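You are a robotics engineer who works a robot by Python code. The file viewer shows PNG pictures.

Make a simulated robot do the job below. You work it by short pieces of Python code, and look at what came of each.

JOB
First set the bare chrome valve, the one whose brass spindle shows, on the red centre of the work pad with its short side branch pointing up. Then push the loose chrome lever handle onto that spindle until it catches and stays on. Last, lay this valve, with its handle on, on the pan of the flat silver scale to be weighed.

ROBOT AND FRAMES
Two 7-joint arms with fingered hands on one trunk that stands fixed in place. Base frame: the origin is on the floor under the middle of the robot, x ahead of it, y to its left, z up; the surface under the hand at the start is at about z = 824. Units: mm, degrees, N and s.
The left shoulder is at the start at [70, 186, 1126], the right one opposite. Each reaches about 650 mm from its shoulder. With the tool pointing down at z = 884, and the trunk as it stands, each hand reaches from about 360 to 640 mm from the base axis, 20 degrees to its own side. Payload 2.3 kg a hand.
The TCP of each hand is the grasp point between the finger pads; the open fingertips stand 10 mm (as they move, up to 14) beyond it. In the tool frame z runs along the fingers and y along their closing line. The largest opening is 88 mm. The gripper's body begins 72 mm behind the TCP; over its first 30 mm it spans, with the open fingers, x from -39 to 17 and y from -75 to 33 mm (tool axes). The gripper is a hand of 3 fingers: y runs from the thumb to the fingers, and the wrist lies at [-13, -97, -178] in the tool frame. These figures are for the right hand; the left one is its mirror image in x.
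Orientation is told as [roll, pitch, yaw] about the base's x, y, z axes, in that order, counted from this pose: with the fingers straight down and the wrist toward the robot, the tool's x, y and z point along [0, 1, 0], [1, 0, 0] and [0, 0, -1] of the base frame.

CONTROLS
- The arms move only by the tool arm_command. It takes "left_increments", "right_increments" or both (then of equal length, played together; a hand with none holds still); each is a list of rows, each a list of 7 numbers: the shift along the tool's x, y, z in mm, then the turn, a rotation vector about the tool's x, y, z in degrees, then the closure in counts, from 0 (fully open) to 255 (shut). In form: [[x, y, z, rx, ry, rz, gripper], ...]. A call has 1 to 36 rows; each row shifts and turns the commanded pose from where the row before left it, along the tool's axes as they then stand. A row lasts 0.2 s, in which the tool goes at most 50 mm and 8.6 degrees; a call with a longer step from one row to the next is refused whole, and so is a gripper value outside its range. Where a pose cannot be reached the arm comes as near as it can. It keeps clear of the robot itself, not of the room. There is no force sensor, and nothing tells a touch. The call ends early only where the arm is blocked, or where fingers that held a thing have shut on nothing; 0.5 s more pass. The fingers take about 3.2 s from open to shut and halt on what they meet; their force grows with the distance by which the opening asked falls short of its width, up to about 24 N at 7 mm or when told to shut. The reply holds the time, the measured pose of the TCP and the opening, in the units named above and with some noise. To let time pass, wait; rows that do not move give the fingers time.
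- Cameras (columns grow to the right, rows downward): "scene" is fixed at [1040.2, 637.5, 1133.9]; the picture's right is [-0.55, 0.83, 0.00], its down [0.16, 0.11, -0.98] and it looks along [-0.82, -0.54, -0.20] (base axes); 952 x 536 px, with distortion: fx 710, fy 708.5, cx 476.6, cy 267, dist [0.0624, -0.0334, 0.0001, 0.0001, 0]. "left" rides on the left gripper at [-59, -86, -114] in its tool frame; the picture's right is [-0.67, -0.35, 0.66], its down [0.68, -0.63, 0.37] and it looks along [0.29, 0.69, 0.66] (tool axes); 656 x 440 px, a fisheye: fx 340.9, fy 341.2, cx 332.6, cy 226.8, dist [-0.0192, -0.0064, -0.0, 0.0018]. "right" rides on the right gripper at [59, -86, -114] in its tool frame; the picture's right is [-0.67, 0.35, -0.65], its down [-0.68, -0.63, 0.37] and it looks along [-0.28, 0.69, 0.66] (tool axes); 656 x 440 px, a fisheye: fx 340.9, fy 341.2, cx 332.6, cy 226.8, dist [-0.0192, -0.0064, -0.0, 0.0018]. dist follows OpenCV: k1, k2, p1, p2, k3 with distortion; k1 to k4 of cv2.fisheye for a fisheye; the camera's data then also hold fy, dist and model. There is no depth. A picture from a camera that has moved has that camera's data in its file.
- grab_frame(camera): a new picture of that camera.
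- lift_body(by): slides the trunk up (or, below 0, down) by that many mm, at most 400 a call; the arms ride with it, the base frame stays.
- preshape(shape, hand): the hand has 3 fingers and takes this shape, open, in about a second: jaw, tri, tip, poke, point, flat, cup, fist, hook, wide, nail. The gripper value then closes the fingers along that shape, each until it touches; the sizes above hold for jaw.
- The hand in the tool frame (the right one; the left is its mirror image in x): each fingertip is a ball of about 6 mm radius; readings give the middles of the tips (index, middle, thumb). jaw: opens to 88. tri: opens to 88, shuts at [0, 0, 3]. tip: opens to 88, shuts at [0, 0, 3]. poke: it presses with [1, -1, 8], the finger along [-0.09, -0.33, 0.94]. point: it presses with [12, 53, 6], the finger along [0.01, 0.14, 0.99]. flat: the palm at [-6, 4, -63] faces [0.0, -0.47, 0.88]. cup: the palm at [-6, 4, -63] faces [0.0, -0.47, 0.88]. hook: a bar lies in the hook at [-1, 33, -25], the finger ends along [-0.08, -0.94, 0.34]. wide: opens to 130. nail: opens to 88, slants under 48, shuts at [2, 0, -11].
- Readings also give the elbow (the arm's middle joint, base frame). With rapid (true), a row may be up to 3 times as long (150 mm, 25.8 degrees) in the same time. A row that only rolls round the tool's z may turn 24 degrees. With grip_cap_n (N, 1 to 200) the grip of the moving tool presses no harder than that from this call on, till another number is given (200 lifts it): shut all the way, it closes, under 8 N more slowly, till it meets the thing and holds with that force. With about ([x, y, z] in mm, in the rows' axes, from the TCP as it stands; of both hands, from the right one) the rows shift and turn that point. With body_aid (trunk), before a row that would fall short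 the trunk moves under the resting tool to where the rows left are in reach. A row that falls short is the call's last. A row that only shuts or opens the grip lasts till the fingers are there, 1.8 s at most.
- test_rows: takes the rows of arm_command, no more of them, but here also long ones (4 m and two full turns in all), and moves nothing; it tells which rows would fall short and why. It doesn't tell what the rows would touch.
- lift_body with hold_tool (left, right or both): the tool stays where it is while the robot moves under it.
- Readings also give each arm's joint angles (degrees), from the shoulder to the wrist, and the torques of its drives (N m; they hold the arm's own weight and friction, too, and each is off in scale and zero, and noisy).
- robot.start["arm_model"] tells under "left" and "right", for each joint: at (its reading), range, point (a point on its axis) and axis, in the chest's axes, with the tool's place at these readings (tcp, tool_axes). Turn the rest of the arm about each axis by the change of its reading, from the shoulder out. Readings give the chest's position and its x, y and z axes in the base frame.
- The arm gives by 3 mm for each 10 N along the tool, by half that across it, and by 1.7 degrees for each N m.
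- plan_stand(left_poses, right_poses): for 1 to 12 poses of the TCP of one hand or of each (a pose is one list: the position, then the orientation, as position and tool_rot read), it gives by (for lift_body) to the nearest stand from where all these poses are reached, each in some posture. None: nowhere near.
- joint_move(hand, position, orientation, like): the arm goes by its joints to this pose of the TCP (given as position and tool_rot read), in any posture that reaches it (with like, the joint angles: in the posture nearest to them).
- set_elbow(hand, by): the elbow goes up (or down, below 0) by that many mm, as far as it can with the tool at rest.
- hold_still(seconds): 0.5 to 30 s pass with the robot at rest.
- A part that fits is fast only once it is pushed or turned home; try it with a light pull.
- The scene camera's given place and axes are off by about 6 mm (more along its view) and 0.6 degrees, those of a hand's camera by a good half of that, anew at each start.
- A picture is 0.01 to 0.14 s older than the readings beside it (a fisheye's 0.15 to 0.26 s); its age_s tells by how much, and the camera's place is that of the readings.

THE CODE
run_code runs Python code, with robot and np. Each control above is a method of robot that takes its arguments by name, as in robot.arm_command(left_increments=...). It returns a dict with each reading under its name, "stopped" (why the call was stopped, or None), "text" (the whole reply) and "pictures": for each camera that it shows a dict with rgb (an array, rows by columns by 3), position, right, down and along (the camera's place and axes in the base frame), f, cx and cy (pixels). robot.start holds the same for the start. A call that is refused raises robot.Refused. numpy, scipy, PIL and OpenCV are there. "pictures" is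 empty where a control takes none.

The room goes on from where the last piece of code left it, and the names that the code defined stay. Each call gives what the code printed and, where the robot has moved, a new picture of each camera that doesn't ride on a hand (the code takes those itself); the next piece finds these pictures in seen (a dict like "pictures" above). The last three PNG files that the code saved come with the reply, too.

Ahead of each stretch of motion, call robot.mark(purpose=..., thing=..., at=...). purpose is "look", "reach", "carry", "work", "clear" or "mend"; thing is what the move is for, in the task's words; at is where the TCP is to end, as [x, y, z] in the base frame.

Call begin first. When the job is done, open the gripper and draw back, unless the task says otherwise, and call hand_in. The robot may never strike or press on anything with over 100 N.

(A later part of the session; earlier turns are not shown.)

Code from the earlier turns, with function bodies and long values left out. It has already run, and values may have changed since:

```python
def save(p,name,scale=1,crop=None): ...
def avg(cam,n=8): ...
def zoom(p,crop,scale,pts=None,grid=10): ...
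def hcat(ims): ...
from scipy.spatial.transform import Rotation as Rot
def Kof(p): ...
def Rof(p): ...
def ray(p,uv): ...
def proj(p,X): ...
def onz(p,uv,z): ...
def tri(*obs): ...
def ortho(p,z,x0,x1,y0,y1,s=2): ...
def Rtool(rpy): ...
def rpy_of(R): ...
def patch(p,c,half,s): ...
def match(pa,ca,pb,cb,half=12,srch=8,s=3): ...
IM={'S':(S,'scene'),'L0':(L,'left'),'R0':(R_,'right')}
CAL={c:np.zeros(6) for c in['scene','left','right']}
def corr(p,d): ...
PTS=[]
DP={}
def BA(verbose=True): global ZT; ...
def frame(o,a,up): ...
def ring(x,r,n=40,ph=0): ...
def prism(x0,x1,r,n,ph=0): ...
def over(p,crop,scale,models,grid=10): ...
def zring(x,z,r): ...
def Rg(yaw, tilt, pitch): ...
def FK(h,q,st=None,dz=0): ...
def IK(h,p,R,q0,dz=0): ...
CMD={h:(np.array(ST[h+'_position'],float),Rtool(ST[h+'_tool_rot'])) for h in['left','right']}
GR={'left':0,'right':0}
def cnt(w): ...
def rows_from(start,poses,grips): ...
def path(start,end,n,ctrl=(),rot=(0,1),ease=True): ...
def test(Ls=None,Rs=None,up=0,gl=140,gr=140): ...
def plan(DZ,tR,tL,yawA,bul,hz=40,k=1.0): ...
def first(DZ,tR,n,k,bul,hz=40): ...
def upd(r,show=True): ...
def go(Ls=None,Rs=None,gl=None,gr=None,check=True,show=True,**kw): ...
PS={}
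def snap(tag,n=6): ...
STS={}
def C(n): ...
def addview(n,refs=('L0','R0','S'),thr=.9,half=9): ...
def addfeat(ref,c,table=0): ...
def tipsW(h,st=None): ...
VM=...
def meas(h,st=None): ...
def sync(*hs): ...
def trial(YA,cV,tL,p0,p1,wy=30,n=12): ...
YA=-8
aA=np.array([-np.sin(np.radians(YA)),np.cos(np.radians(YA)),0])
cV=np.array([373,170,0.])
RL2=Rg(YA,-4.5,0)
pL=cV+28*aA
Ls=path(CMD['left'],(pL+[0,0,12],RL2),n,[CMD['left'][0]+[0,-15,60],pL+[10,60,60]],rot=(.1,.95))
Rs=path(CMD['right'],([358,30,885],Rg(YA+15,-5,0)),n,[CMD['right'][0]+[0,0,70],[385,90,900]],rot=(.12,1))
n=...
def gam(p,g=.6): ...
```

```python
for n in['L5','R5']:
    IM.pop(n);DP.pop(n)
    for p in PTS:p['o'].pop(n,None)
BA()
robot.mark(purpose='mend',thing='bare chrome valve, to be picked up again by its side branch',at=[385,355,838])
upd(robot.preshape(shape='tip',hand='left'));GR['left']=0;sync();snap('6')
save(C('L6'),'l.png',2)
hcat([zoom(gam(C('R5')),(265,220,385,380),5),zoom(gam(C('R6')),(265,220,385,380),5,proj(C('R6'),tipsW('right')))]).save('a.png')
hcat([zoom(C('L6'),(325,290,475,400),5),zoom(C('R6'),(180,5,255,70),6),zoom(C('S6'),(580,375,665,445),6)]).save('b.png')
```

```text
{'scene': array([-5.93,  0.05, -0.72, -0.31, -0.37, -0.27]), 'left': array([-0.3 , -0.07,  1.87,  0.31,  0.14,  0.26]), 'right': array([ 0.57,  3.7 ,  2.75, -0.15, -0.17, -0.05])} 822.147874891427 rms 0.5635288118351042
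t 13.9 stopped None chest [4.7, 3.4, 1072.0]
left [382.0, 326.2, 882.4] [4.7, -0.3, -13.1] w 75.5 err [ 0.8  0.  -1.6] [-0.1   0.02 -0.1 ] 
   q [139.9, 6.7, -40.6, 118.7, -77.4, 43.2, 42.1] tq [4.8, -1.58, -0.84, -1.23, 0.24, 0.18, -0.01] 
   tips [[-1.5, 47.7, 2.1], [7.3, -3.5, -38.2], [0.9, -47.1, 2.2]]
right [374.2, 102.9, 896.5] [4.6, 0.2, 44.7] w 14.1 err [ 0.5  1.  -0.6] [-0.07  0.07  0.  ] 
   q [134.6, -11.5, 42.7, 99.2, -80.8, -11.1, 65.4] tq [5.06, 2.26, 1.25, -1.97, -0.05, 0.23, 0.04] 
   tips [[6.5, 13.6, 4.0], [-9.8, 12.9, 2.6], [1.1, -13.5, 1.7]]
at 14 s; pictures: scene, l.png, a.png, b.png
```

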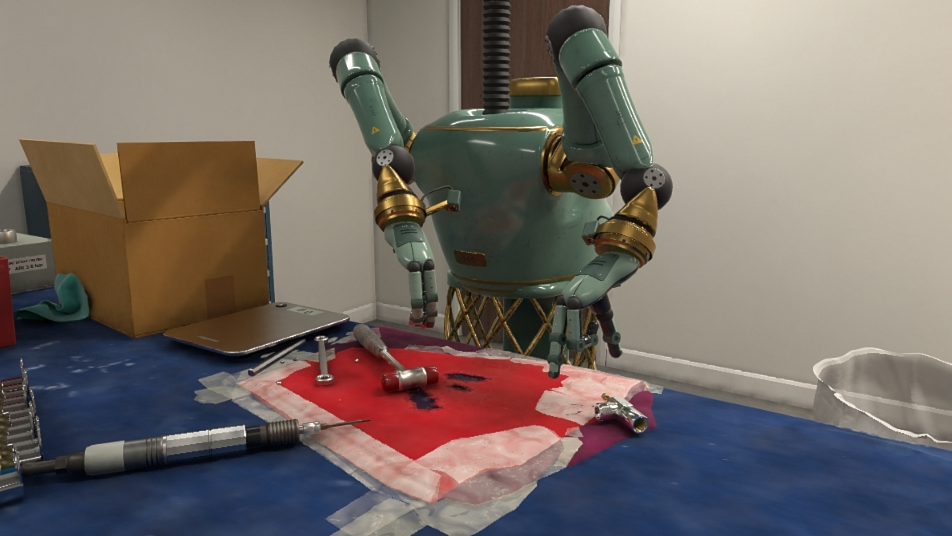

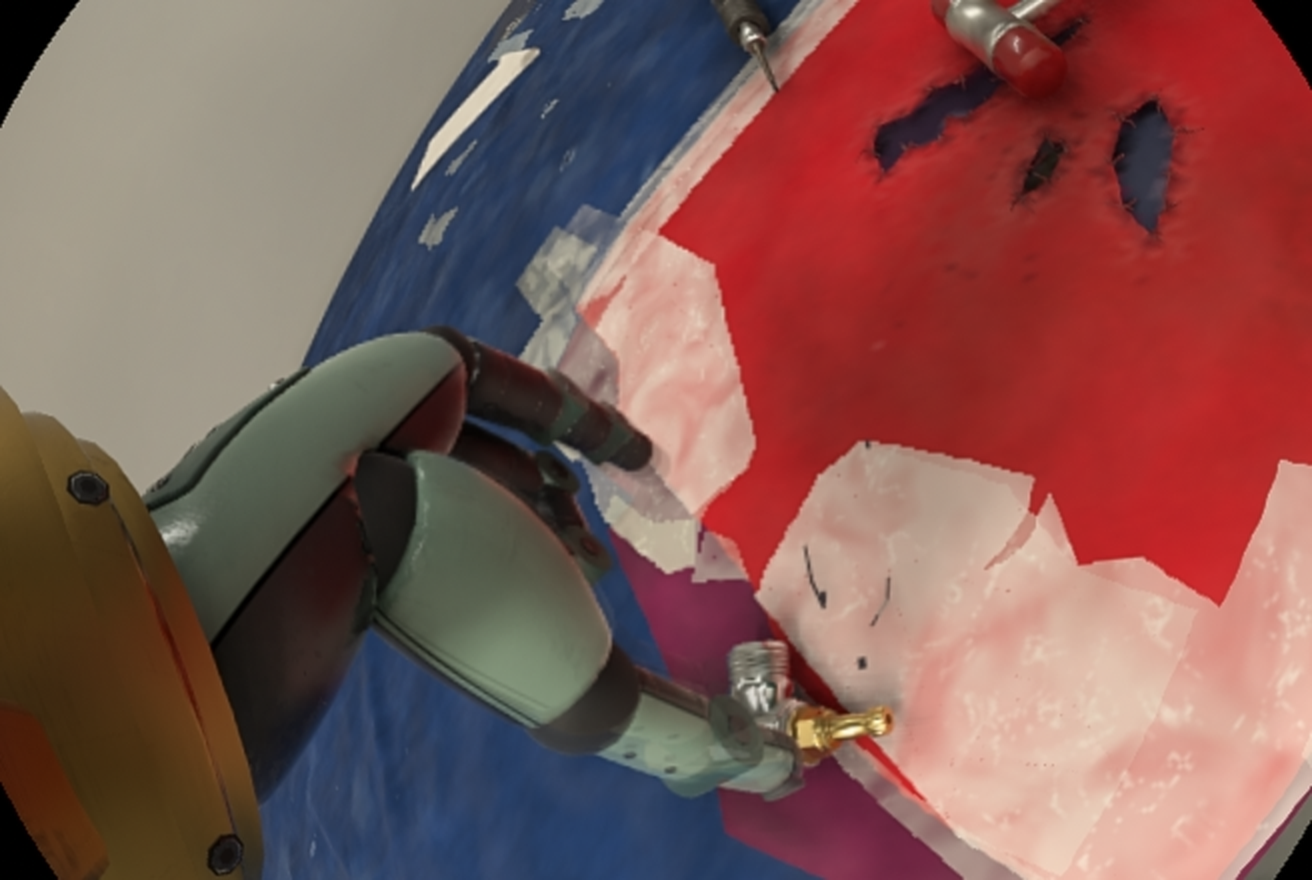

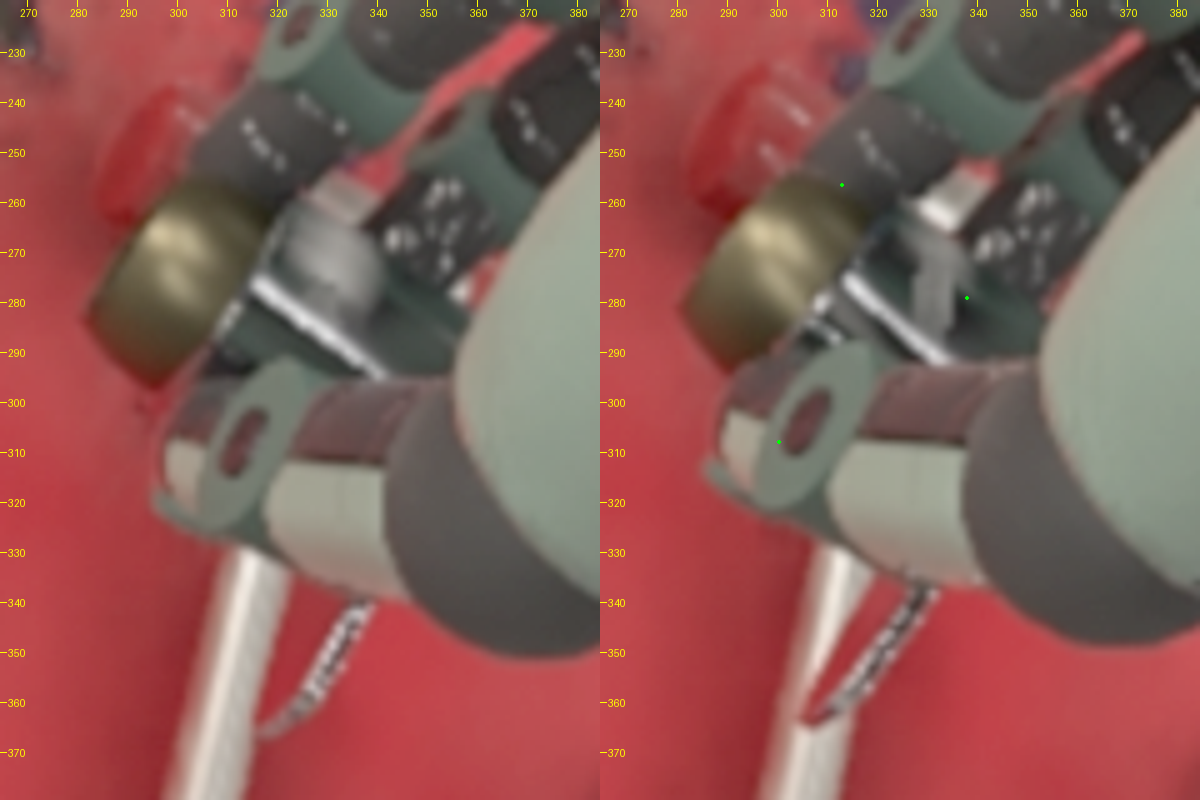

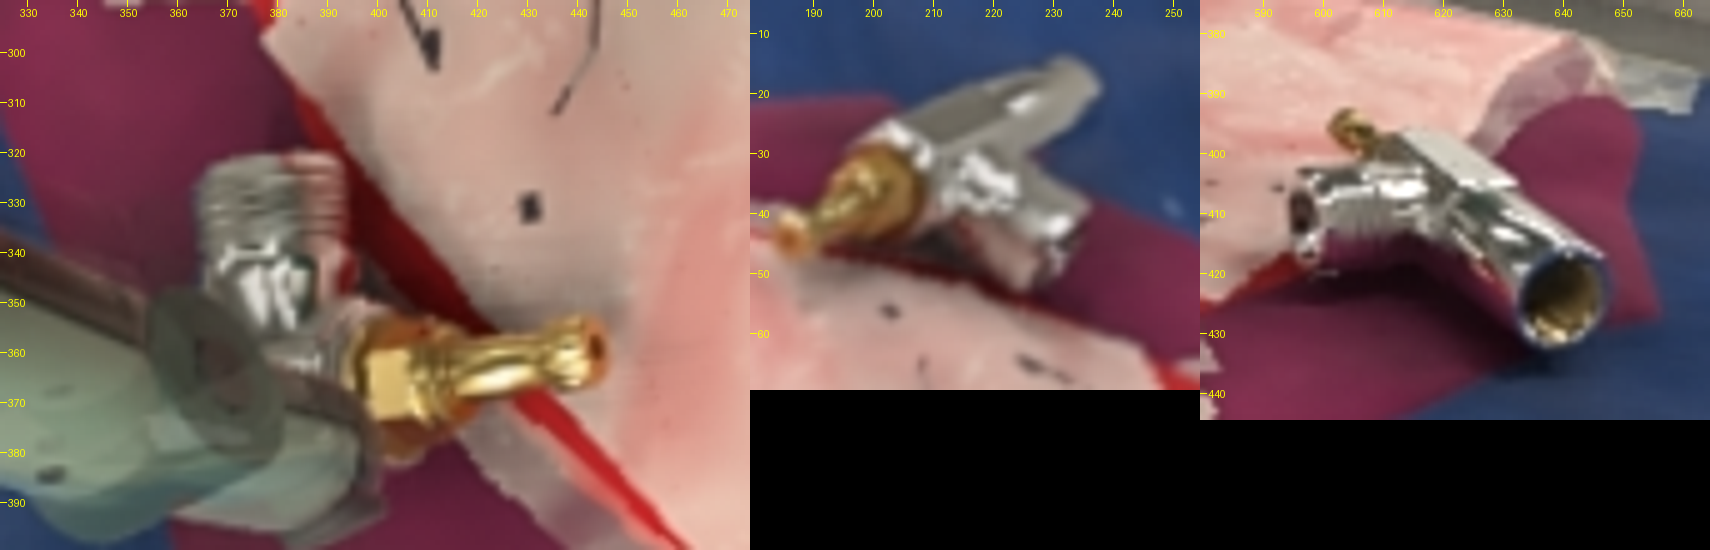

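```python
s6,l6,r6=C('S6'),C('L6'),C('R6')
tip=tri((s6,(603.5,395.2)),(l6,(443,359.3)),(r6,(186,44.3)));print(tip)
br=tri((s6,(596.7,410.3)),(l6,(378.5,324)),(r6,(231.5,45.7)));print(br)
pe=tri((s6,(639.7,424)),(r6,(231.5,19.5)));print(pe)
a=pe[0]-tip[0];print(np.linalg.norm(a));a/=np.linalg.norm(a)
o=tip[0]+39.8*a;V=frame(o,a,br[0]-o);print(V,np.linalg.norm(br[0]-o),np.degrees(np.arctan2(a[1],a[0])))
hcat([over(l6,(305,290,475,400),4,[(V,VM)]),over(r6,(180,5,255,70),6,[(V,VM)]),over(s6,(580,375,665,445),6,[(V,VM)])]).save('b.png')
```

```text
(array([344.05, 331.89, 834.29]), [[-0.3, -0.1], [-0.9, 0.7], [-0.3, 0.3]])
(array([389.4 , 344.42, 835.4 ]), [[-0.3, -0.2], [-1.5, 0.4], [-0.7, 0.6]])
(array([394.16, 394.64, 835.29]), [[0.9, -0.8], [0.2, 1.0]])
80.31653243767177
(array([368.88, 362.99, 834.79]), array([[ 0.62, -0.03,  0.78],
       [ 0.78,  0.  , -0.62],
       [ 0.01,  1.  ,  0.02]])) 27.67678722974871 51.387082030802404
at 14 s; pictures: b.png
```

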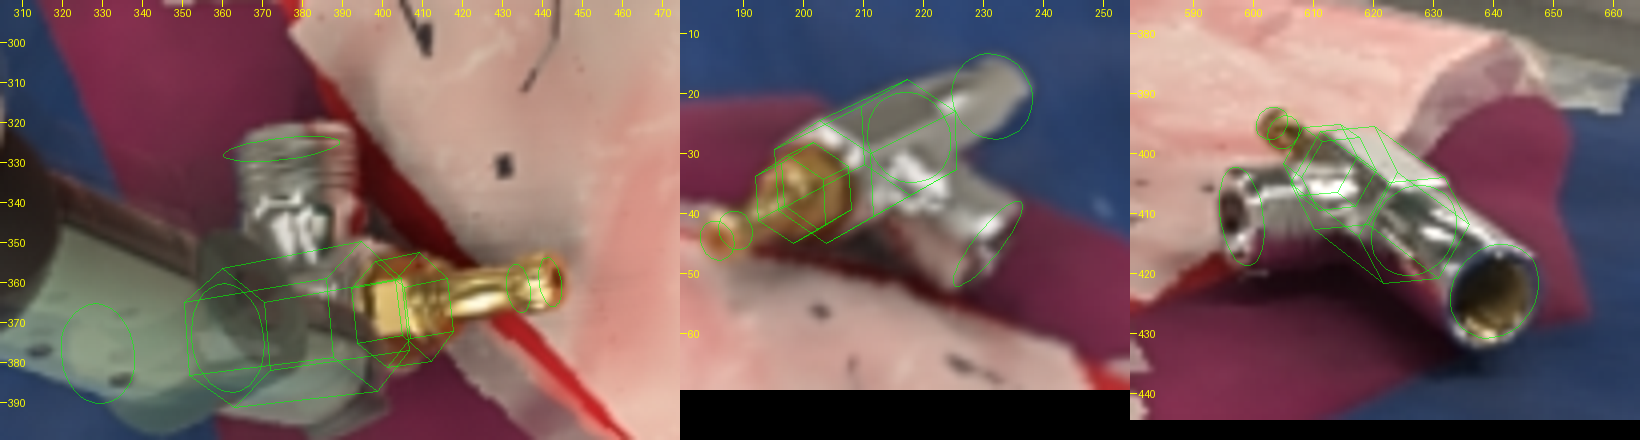

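```python
hv=51.4
av=np.array([np.cos(np.radians(hv)),np.sin(np.radians(hv)),0]);bv=np.array([av[1],-av[0],0])
oV=np.array([368.5,362.4,834.8]);EZ=np.array([0,0,1.])
def pinch_plan(t0,hp,W,n1=12):
    Rp=Rg(hv,t0,0);pt=oV+20*bv-[0,0,.5];tcp=pt-2.7*Rp[:,2]
    A=path(CMD['left'],(tcp+[0,0,25],Rp),n1,[ (CMD['left'][0]+tcp)/2+[5,0,25]])
    B=path(A[-1],(tcp,Rp),1)
    R1=Rg(hv,t0+60,0);p1=oV-10.7*bv+20*(.5*bv+.866*EZ)+[0,0,8]-2.7*R1[:,2]
    Cc=path(B[-1],(p1,R1),9)
    R2=Rg(hp,t0+60,0);b2=np.array([np.sin(np.radians(hp)),-np.cos(np.radians(hp)),0])
    p2=np.array([373,170,834.8])+20*(.5*b2+.866*EZ)-2.7*R2[:,2]
    D=path(Cc[-1],(p2,R2),12)
    Ls=A+B+Cc+D
    Rs=path(CMD['right'],W,n1);Rs+=[Rs[-1]]*(len(Ls)-n1)
    return Ls,Rs
W=([385,-30,890],Rg(-5,-5,0))
for t0,hp in[(-35,82),(-35,70)]:
    print(t0,hp,test(*pinch_plan(t0,hp,W),gl=150,gr=255))
```

```text
-35 82 left hand would fall short: row 28 (row 28: the arm would meet the robot's body; short by 8.0 mm and 1.0 degrees; the last pose is in reach with the trunk moved by 50.0 mm; with body_aid the robot looks for a place from which the rows are in reach)
-35 70 left hand would fall short: row 29 (row 29: the arm would meet the robot's body; short by 16.0 mm and 2.0 degrees; the last pose is in reach with the trunk moved by -50.0 mm; with body_aid the robot looks for a place from which the rows are in reach)
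at 14 s; pictures: scene
```

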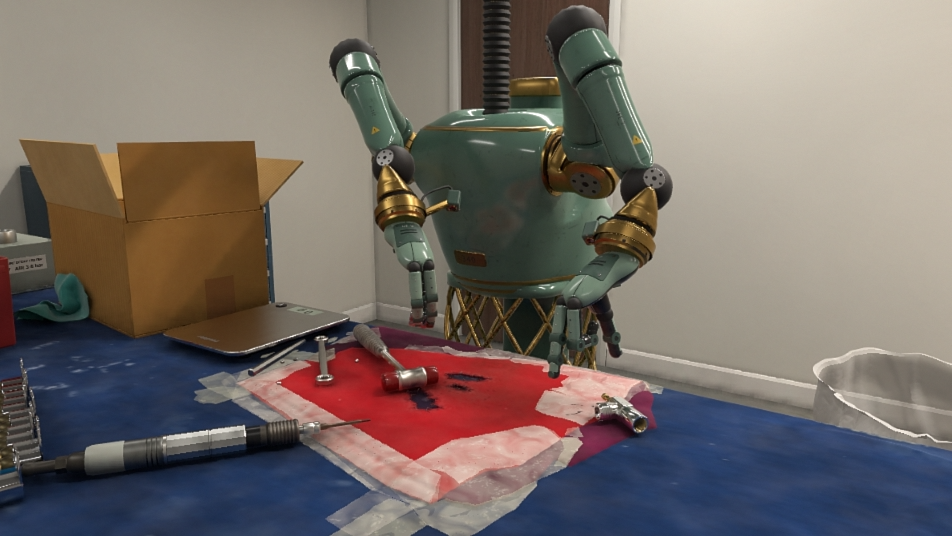

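```python
def carry_poses(pt0,t0,hp,cV,n=22,lift=12,bul=10,total=60,r1=.85):
    out=[]
    b2=np.array([np.sin(np.radians(hp)),-np.cos(np.radians(hp)),0])
    pe=np.array([cV[0],cV[1],0])+20*np.cos(np.radians(total))*b2
    for i in range(1,n+1):
        u=i/n;s=3*u*u-2*u**3;w=min(1,u/r1);w=.5*w+.5*(3*w*w-2*w**3);ang=total*w
        R=Rg(hv+(hp-hv)*s,t0+ang,0)
        p=pt0+(pe-pt0)*s;p[0]+=bul*np.sin(np.pi*s)
        p[2]=pt0[2]+20*np.sin(np.radians(ang))+lift*min(1,u/.13)*(1-.4*max(0,(u-.7)/.3))
        out.append((p-2.7*R[:,2],R))
    return out
for t0,hp in[(-35,82),(-35,70),(-42,82),(-42,70)]:
  for bul in(0,25):
    Ls,Rs=pinch_plan(t0,hp,W);Ls=Ls[:13]+carry_poses(oV+20*bv,t0,hp,cV,bul=bul);Ls+=[(Ls[-1][0]-[0,0,7],Ls[-1][1])];Rs=Rs[:13]+[Rs[-1]]*23
    print(t0,hp,bul,test(Ls,Rs,gl=150,gr=255))
```

```text
-35 82 0 left hand would fall short: row 21, 32, 33 (row 21: the arm would meet the robot's body; short by 4.0 mm and 2.0 degrees; the last pose is in reach with the trunk moved by 50.0 mm; with body_aid the robot looks for a place from which the rows are in reach)
-35 82 25 left hand would fall short: row 23, 34 (row 23: the arm would meet the robot's body; short by 12.0 mm and 4.0 degrees; the last pose is in reach with the trunk moved by 50.0 mm; with body_aid the robot looks for a place from which the rows are in reach)
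-35 70 0 left hand would fall short: row 21 (row 21: the arm would meet the robot's body; short by 10.0 mm and 4.0 degrees; the last pose is in reach with the trunk moved by -50.0 mm; with body_aid the robot looks for a place from which the rows are in reach)
-35 70 25 left hand would fall short: row 22 (row 22: the arm would meet the robot's body; short by 4.0 mm and 1.0 degrees; the last pose is in reach with the trunk moved by -50.0 mm; with body_aid the robot looks for a place from which the rows are in reach)
-42 82 0 left hand would fall short: row 26 (row 26: the arm would meet the robot's body; short by 11.0 mm and 4.0 degrees; the last pose is in reach with the trunk moved by -50.0 mm; with body_aid the robot looks for a place from which the rows are in reach)
-42 82 25 left hand would fall short: row 26 (row 26: the arm would meet the robot's body; short by 5.0 mm and 2.0 degrees; the last pose is in reach with the trunk moved by -50.0 mm; with body_aid the robot looks for a place from which the rows are in reach)
-42 70 0 left hand would fall short: row 25 (row 25: the arm would meet the robot's body; short by 6.0 mm and 2.0 degrees; the last pose is in reach with the trunk moved by -50.0 mm; with body_aid the robot looks for a place from which the rows are in reach)
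-42 70 25 left hand would fall short: row 26 (row 26: the arm would meet the robot's body; short by 12.0 mm and 4.0 degrees; the last pose is in reach with the trunk moved by -50.0 mm; with body_aid the robot looks for a place from which the rows are in reach)
at 14 s; pictures: scene
```

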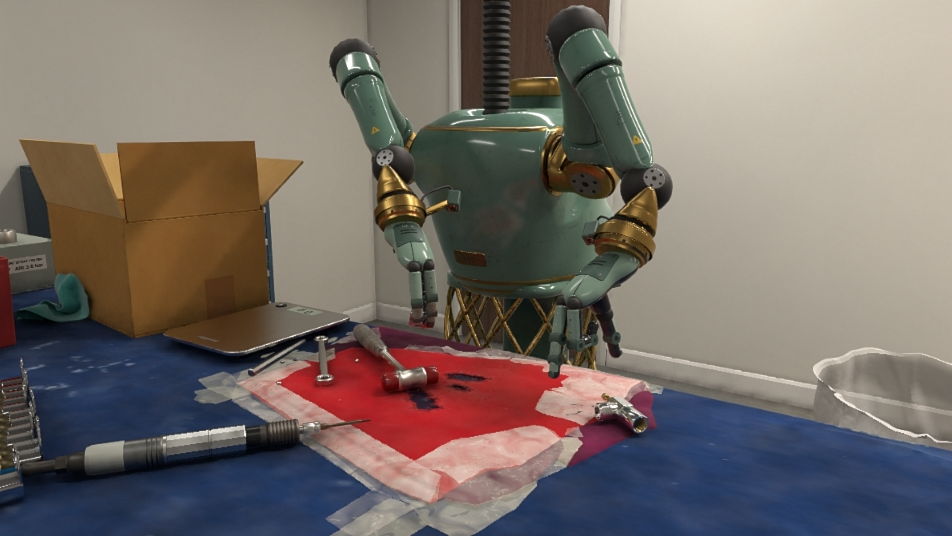

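```python
t0=-40
Ls,Rs=pinch_plan(t0,75,W,n1=14)
print(np.abs(np.array(rows_from(CMD['left'],Ls[:14],[0]*14))).max(0))
robot.mark(purpose='mend',thing='bare chrome valve, to be picked up again by its side branch',at=[float(v) for v in Ls[14][0]])
go(Ls[:14]+Ls[13:14]*2,Rs[:16],list(np.linspace(0,cnt(34),15)[1:])+[cnt(34)]*2,255,grip_cap_n=11)
snap('7',3)
hcat([over(C('L7'),(270,190,480,380),4,[(V,VM)]),zoom(gam(C('R7')),(265,220,385,380),5,proj(C('R7'),tipsW('right')))]).save('a.png')
zoom(C('S7'),(530,340,665,445),7,proj(C('S7'),tipsW('left'))).save('b.png');save(C('R7'),'r.png',1.5)
```

```text
[1.64 1.09 3.05 2.24 2.81 5.37 0.  ]
t 18.5 stopped None chest [6.4, 1.0, 1071.1]
left [385.7, 350.0, 861.6] [40.1, -0.2, 51.5] w 34.6 err [0.21 1.16 0.23] [ 0.22 -0.05  0.1 ] 
   q [119.2, -14.5, -21.7, 91.9, -42.9, -41.2, 74.3] tq [6.18, 0.37, -1.88, -1.36, -0.29, -0.22, -0.03] 
   tips [[-0.3, 21.4, 3.6], [7.7, -3.1, -39.5], [0.3, -24.0, 2.3]]
right [384.2, -29.8, 890.9] [5.2, 0.0, -5.0] w 15.5 err [-0.8  0.2  0.9] [ 0.2  -0.02  0.  ] 
   q [138.8, 1.7, 40.7, 123.3, -111.7, -42.6, 133.2] tq [4.62, 0.77, 1.21, -1.37, -0.24, -0.23, 0.07] 
   tips [[4.9, 12.9, 3.6], [-9.8, 12.9, 2.6], [-0.6, -16.2, 2.2]]
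{"left joints allow a turn about the tool's z of": [120.0, -60.0], "right joints allow a turn about the tool's z of": [130.0, -190.0]}
at 18 s; pictures: scene, a.png, b.png, r.png
```

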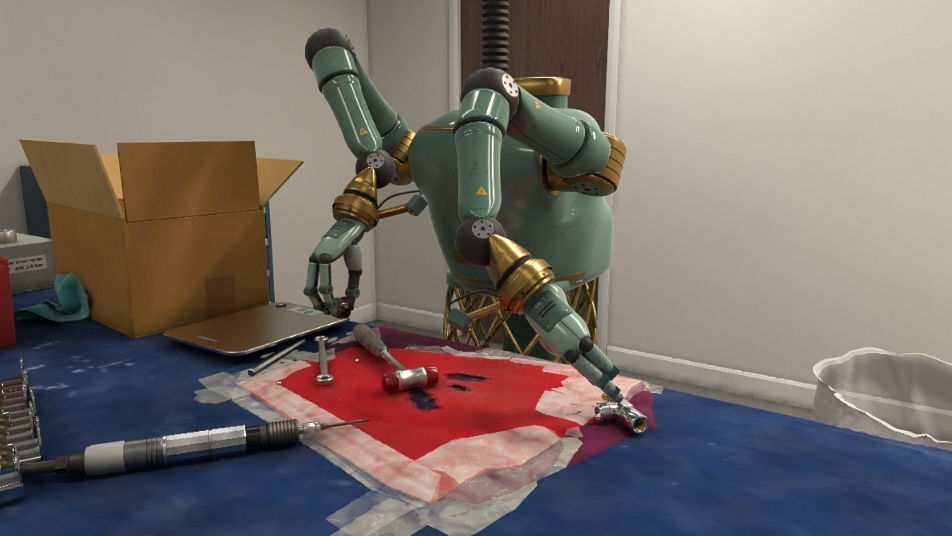

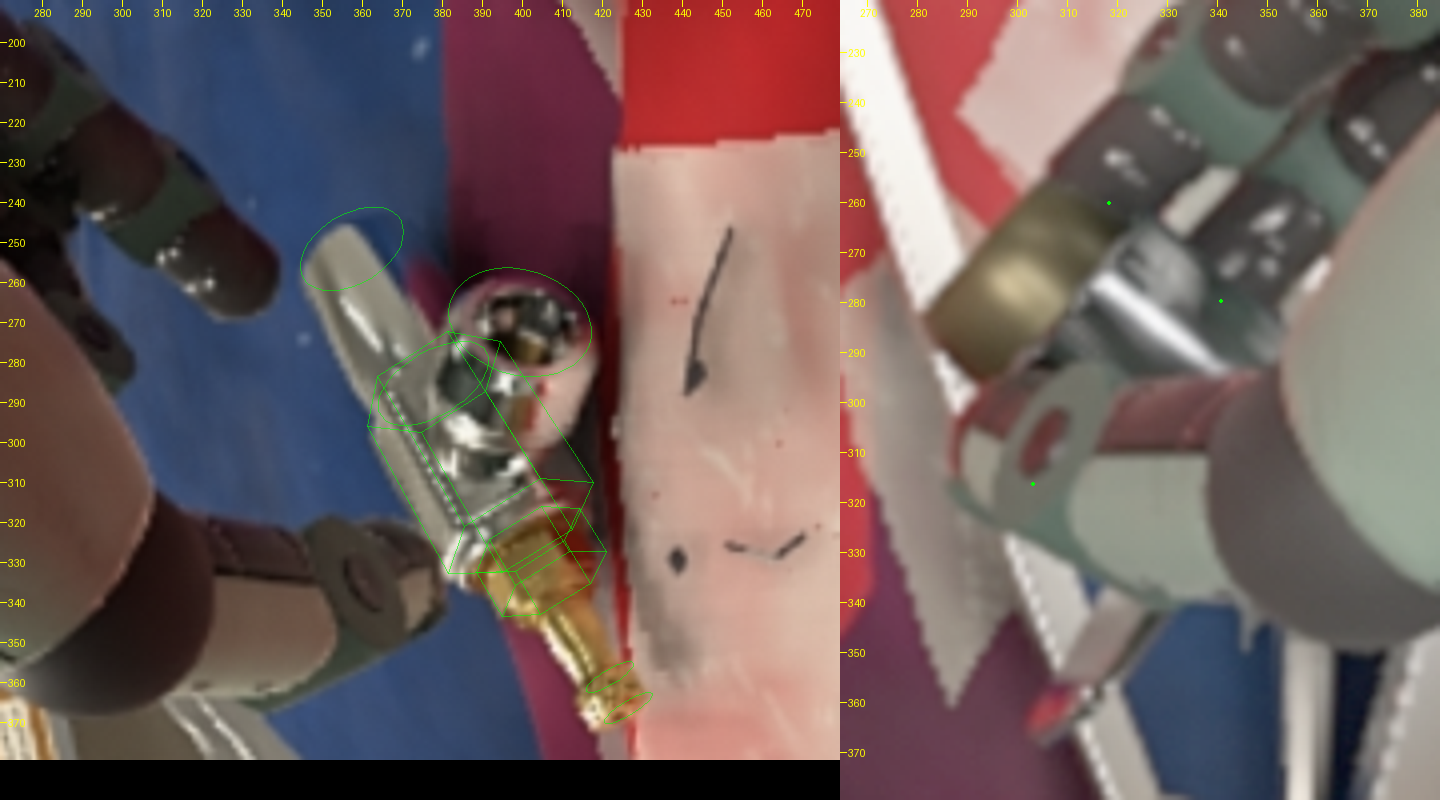

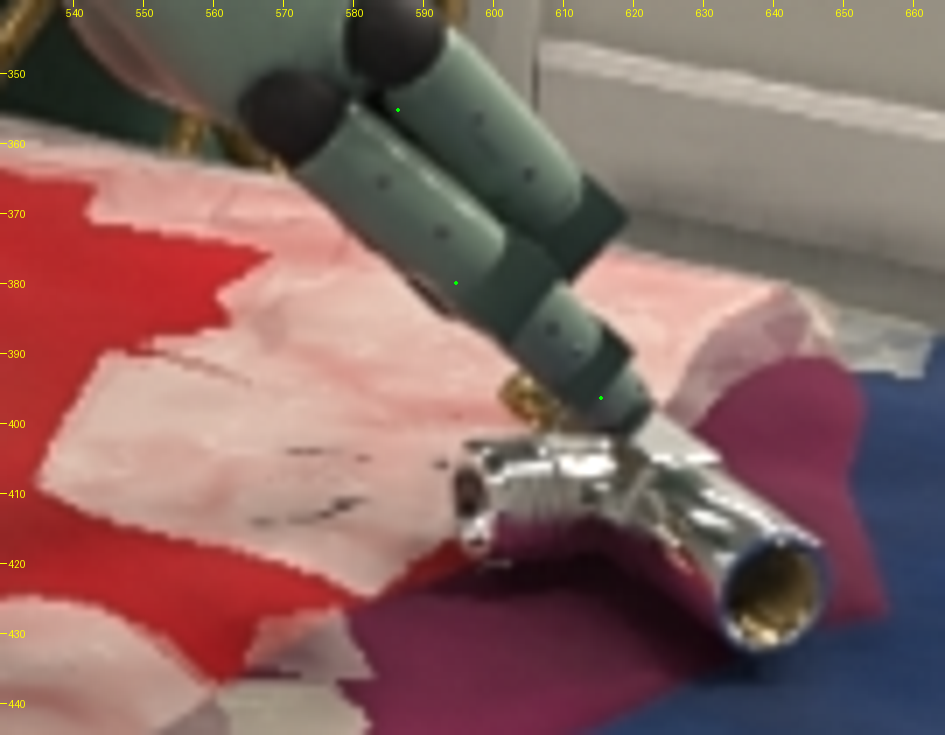

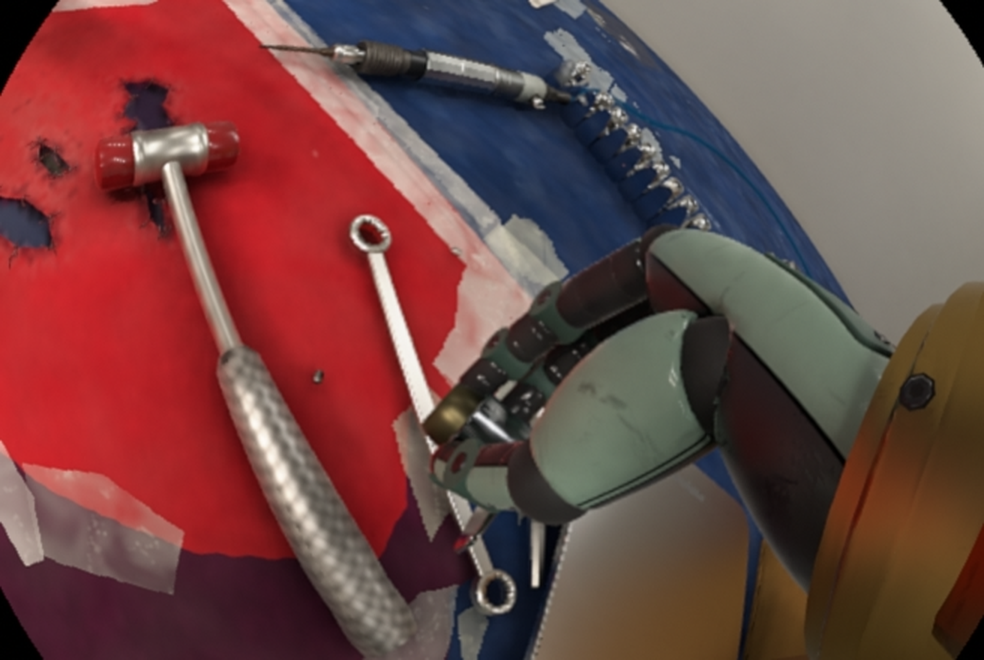

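```python
hcat([zoom(gam(C('S7')),(305,270,370,330),12,proj(C('S7'),tipsW('right'))),zoom(gam(C('S6')),(395,285,455,345),10,proj(C('S6'),tipsW('right',STS['6'])))]).save('a.png')
fr=[robot.grab_frame(camera='right')['pictures']['right'] for _ in range(3)]
print([f['position'] for f in fr])
hcat([zoom(gam(f),(265,220,385,380),4) for f in fr]).save('b.png')
```

```text
[array([ 305.4,   26.6, 1008.6]), array([ 305.4,   26.6, 1008.6]), array([ 305.4,   26.6, 1008.6])]
at 18 s; pictures: a.png, b.png
```

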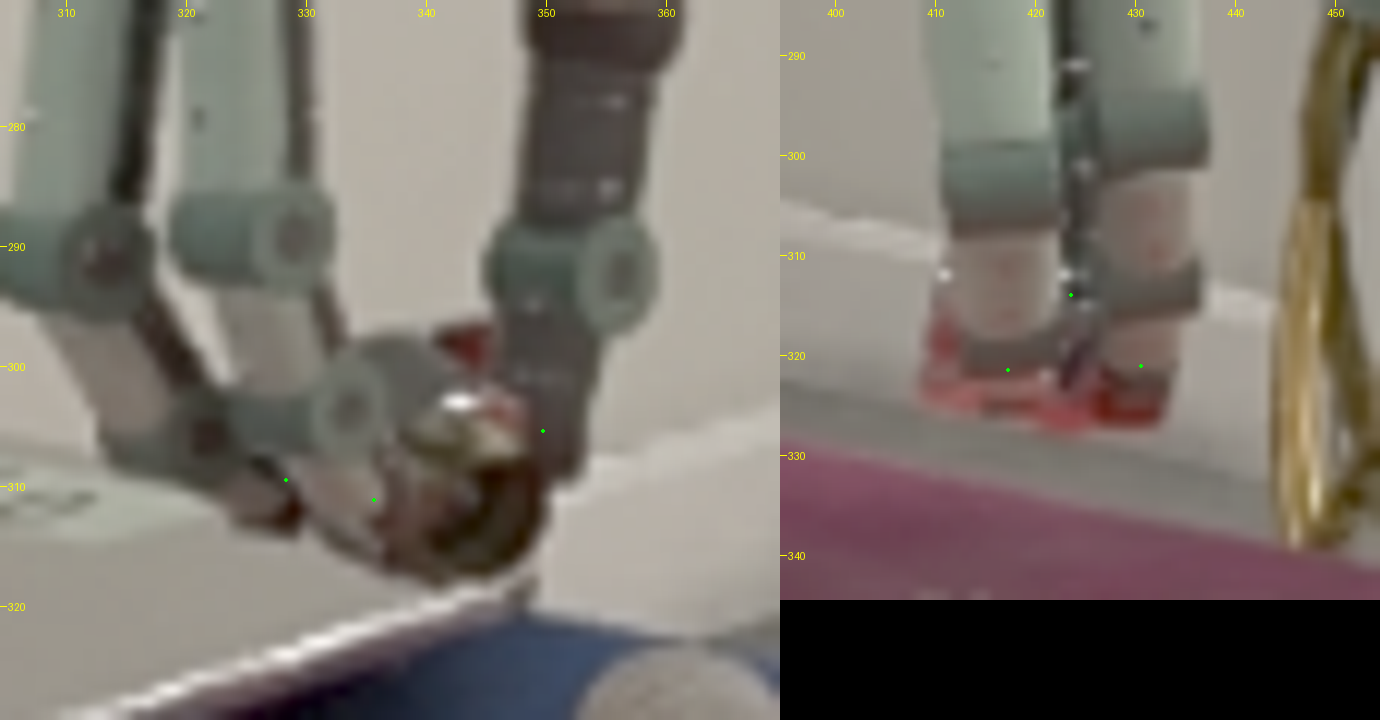

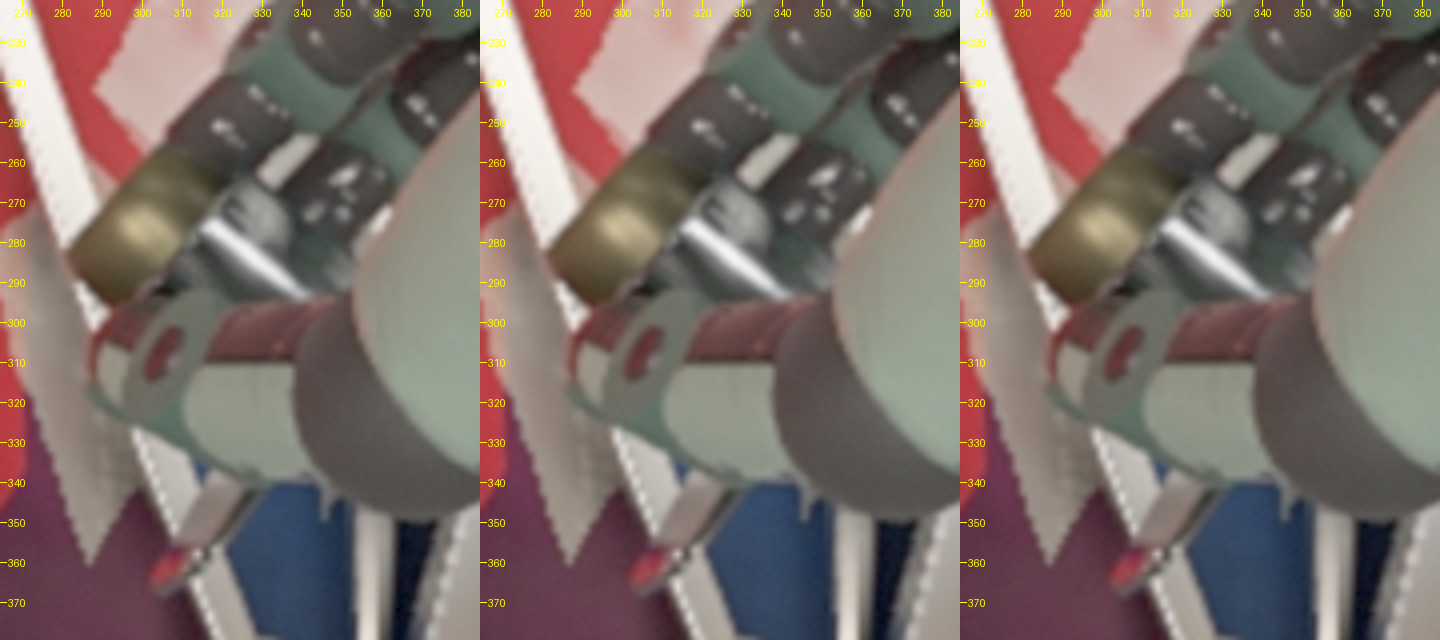

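```python
l7=C('L7')
br=tri((s6,(596.7,410.3)),(l7,(401,271.8)),(r6,(231.5,45.7)));print(br)
tip=tri((s6,(603.5,395.2)),(l6,(443,359.3)),(r6,(186,44.3)),(l7,(424,367.5)));print(tip)
pt=br[0]-7.5*bv;pt[2]=834.2;print(pt,oV+20*bv)
Rp=Rg(hv,t0,0);tcp=pt-2.9*Rp[:,2]+0.6*Rp[:,1]
CMD['left']=(.5*(CMD['left'][0]+meas('left')[0]),CMD['left'][1])
Ls=path(CMD['left'],(tcp,Rp),5)
robot.mark(purpose='mend',thing='bare chrome valve, pinched by its side branch',at=[float(v) for v in tcp])
go(Ls+Ls[-1:],None,list(np.linspace(cnt(34),cnt(28),6)[1:])+[cnt(28)],grip_cap_n=7)
snap('8',3)
hcat([over(C('L8'),(270,190,480,380),4,[(V,VM)]),zoom(C('S8'),(570,370,665,445),7,proj(C('S8'),np.vstack([tipsW('left'),pt+20*av])))]).save('a.png')
print(tipsW('left'),(tipsW('left')-pt)@np.array([av,bv,EZ]).T)
```

```text
(array([389.42, 344.8 , 835.71]), [[0.0, -0.4], [-0.1, -1.3], [-0.5, 0.1]])
(array([343.97, 331.93, 834.73]), [[-0.3, -0.5], [-1.2, 0.9], [-0.2, -0.1], [1.8, -0.5]])
[383.56 349.48 834.2 ] [384.13 349.92 834.8 ]
t 19.9 stopped None chest [6.4, 1.0, 1071.1]
left [386.1, 351.7, 836.7] [40.1, -0.2, 51.5] w 30.1 err [0.71 2.92 0.28] [ 0.22 -0.05  0.1 ] 
   q [113.9, -15.0, -22.7, 89.9, -42.8, -39.5, 77.4] tq [6.7, -0.28, -1.75, -0.85, -0.2, -0.24, 0.03] 
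   tips [[0.1, 20.1, 2.9], [7.7, -3.1, -39.5], [0.0, -20.2, 2.4]]
right [384.5, -30.1, 890.3] [5.2, 0.0, -5.0] w 15.6 err [-0.5 -0.1  0.3] [ 0.2  -0.02  0.  ] 
   q [138.7, 1.4, 40.8, 123.1, -111.5, -42.7, 133.2] tq [4.81, 1.18, 1.17, -1.4, -0.23, -0.22, 0.04] 
   tips [[4.9, 12.9, 3.6], [-9.8, 12.9, 2.6], [-0.6, -16.2, 2.2]]
{"left joints allow a turn about the tool's z of": [120.0, -60.0]}
[[397.1  368.65 834.62]
 [399.4  337.01 871.86]
 [372.32 336.86 834.79]] [[ 23.42  -1.38   0.42]
 [  0.13  20.16  37.66]
 [-16.88  -0.91   0.59]]
at 20 s; pictures: scene, a.png
```

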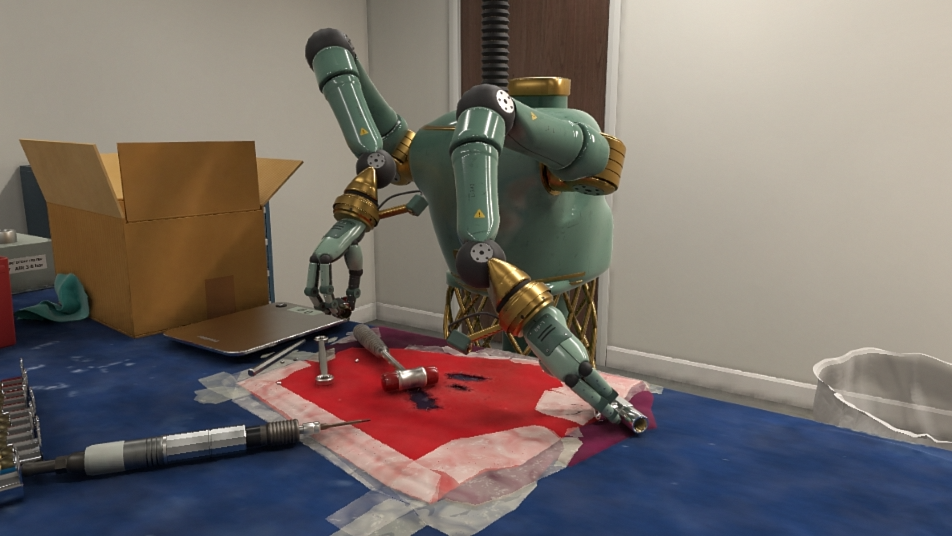

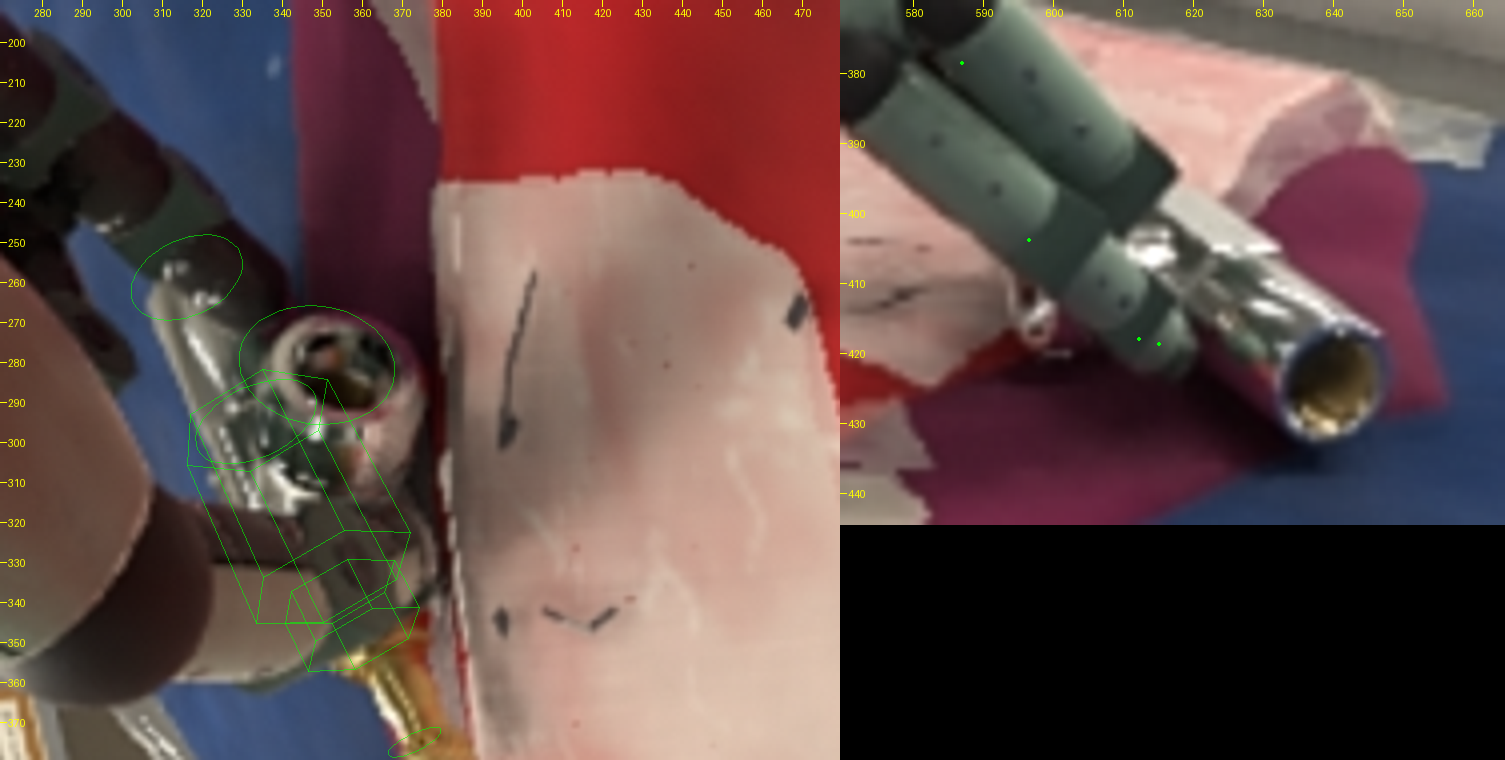

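```python
def relcam(h,n):
    p=(IM[n] if n in IM else PS[n])[0];P_,R=meas(h,robot.start if n[1:]=='0' else STS[n[1:]]);return R.T@(p['position']-P_),R.T@Rof(p)
REL={}
for h,k in(('left','L'),('right','R')):
    rr=[relcam(h,k+t) for t in '0123478'];print(np.array([x[0] for x in rr]).std(0))
    REL[h]=(np.mean([x[0] for x in rr],0),Rot.from_matrix([x[1] for x in rr]).mean().as_matrix())
def CP(n,pose):
    p,h=PS[n];q=dict(p);q['position']=pose[0]+pose[1]@REL[h][0];q['right'],q['down'],q['along']=(pose[1]@REL[h][1]).T;return corr(q,CAL[h])
print(proj(CP('L8',CMD['left']),br[0]))
go([CMD['left']]*4,None,255,grip_cap_n=7)
snap('9',3)
hcat([over(CP('L9',CMD['left']),(270,190,480,400),3.6,[(V,VM)]),zoom(C('S9'),(570,370,665,445),7)]).save('a.png')
for hp in(82,75,68):
  for bul in(0,20):
   for r1 in(.6,.85,1):
    print(hp,bul,r1,test(carry_poses(pt,t0,hp,cV,n=30,bul=bul,r1=r1),gl=255)[:140])
```

```text
[0.78 0.98 0.97]
[0.93 1.07 0.68]
[[346.88 283.13]]
t 21.9 stopped None chest [6.4, 0.9, 1071.1]
left [386.3, 351.5, 837.0] [40.1, -0.2, 51.5] w 11.9 err [0.91 2.72 0.58] [ 0.22 -0.05  0.1 ] 
   q [114.0, -15.0, -22.7, 89.9, -42.8, -39.5, 77.3] tq [6.53, -0.17, -1.41, -0.75, -0.08, -0.28, 0.0] 
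   tips [[-0.9, 10.5, 4.6], [7.4, -2.8, -45.8], [0.1, -14.9, 2.4]]
right [384.4, -30.3, 890.3] [5.2, 0.0, -5.0] w 15.6 err [-0.6 -0.3  0.3] [ 0.2  -0.02  0.  ] 
   q [138.7, 1.5, 40.8, 123.1, -111.5, -42.7, 133.2] tq [4.92, 0.98, 1.19, -1.48, -0.22, -0.22, 0.04] 
   tips [[4.9, 12.9, 3.6], [-9.8, 12.9, 2.6], [-0.6, -16.2, 2.2]]
{"left joints allow a turn about the tool's z of": [120.0, -60.0]}
82 0 0.6 left hand would fall short: row 27 (row 27: joint 6, 7 at its end (1 is at the shoulder); short by 4.0 mm and 1.0 degrees; another posture o
82 0 0.85 left hand would fall short: row 27 (row 27: joint 6, 7 at its end (1 is at the shoulder); short by 4.0 mm and 1.0 degrees; another posture o
82 0 1 every row is in reach
82 20 0.6 left hand would fall short: row 28 (row 28: joint 6, 7 at its end (1 is at the shoulder); short by 5.0 mm and 1.0 degrees; another posture o
82 20 0.85 left hand would fall short: row 28 (row 28: joint 6, 7 at its end (1 is at the shoulder); short by 5.0 mm and 1.0 degrees; another posture o
82 20 1 every row is in reach
75 0 0.6 every row is in reach
75 0 0.85 every row is in reach
75 0 1 every row is in reach
75 20 0.6 every row is in reach
75 20 0.85 every row is in reach
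75 20 1 every row is in reach
68 0 0.6 every row is in reach
68 0 0.85 every row is in reach
68 0 1 every row is in reach
68 20 0.6 every row is in reach
68 20 0.85 every row is in reach
68 20 1 every row is in reach
at 22 s; pictures: scene, a.png
```

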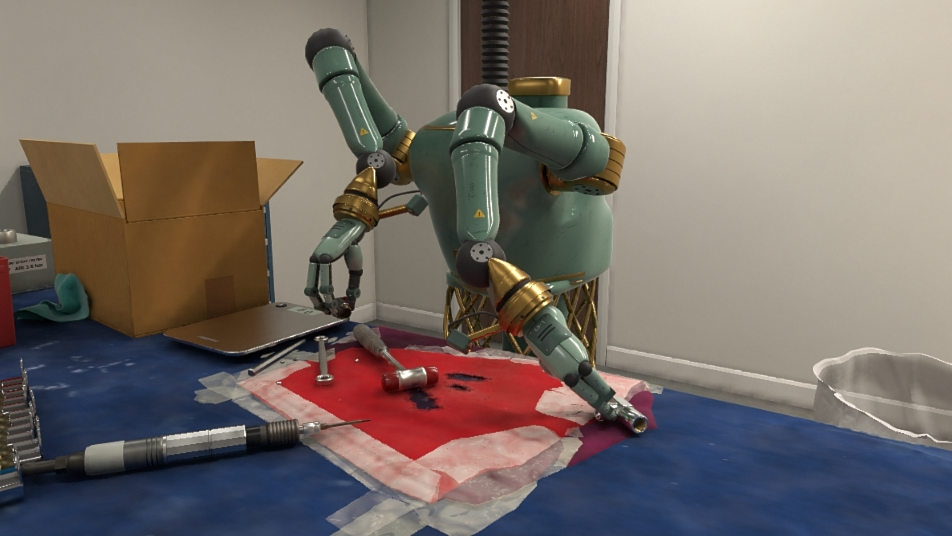

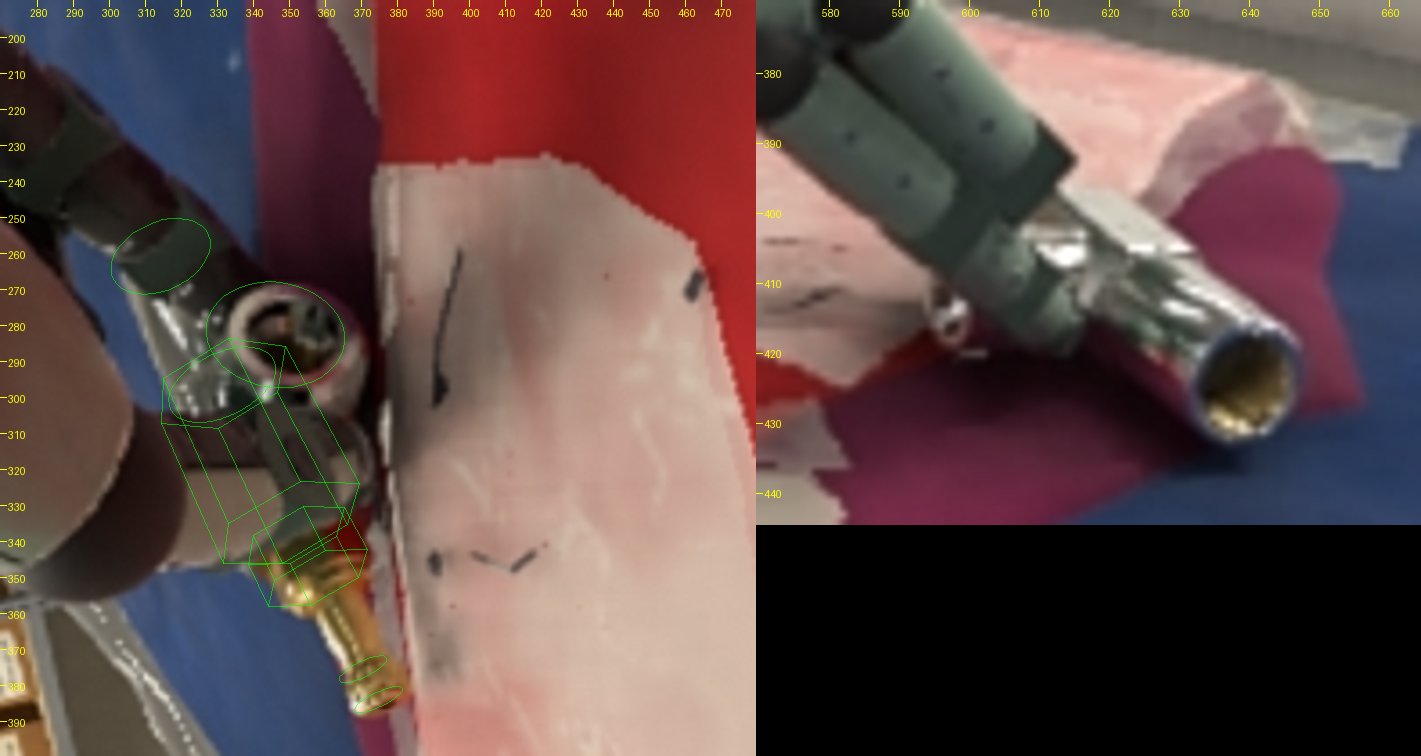

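```python
print(REL['left'][0],REL['right'][0])
def true(h,n=None):
    p=PS[n][0] if n else robot.grab_frame(camera=h)['pictures'][h]
    R=Rof(p)@REL[h][1].T;return p['position']-R@REL[h][0],R
for h in CMD:print(h,true(h)[0]-CMD[h][0])
hp=77
Ls=carry_poses(pt,t0,hp,cV,n=28,bul=0,r1=.9)
robot.mark(purpose='carry',thing='bare chrome valve to the red centre of the work pad, side branch up',at=[float(v) for v in Ls[-1][0]-[0,0,7]])
go(Ls+Ls[-1:]*2,None,255,grip_cap_n=7)
snap('10',3)
save(C('L10'),'l.png',2);save(C('R10'),'r.png',2);zoom(C('S10'),(400,310,530,405),9).save('a.png')
```

```text
[ -59.4   -86.79 -113.99] [  59.21  -84.9  -113.71]
left [-0.87  2.18  0.91]
right [0.28 1.13 1.14]
t 28.8 stopped None chest [5.4, 1.5, 1071.5]
left [381.7, 168.9, 861.1] [-20.1, 0.0, 77.0] w 13.5 err [-0.14  0.94 -0.16] [-0.02 -0.1   0.  ] 
   q [89.6, 34.8, 77.6, 126.6, -122.6, -114.1, 173.1] tq [6.27, -0.36, 2.47, 0.63, -0.29, -0.38, 0.04] 
   tips [[0.3, 11.9, 3.0], [6.1, -1.8, -49.4], [-0.6, -15.0, 3.1]]
right [384.5, -30.3, 890.2] [5.2, 0.0, -5.0] w 15.5 err [-0.5 -0.3  0.2] [ 0.2  -0.02  0.  ] 
   q [138.8, 1.5, 40.7, 123.1, -111.4, -42.5, 133.0] tq [5.14, 1.4, 1.2, -1.33, -0.25, -0.22, 0.05] 
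   tips [[5.5, 12.7, 2.9], [-9.3, 13.1, 3.8], [1.0, -16.3, 2.2]]
{"left joints allow a turn about the tool's z of": [50.0, 0.0]}
at 29 s; pictures: scene, l.png, r.png, a.png
```

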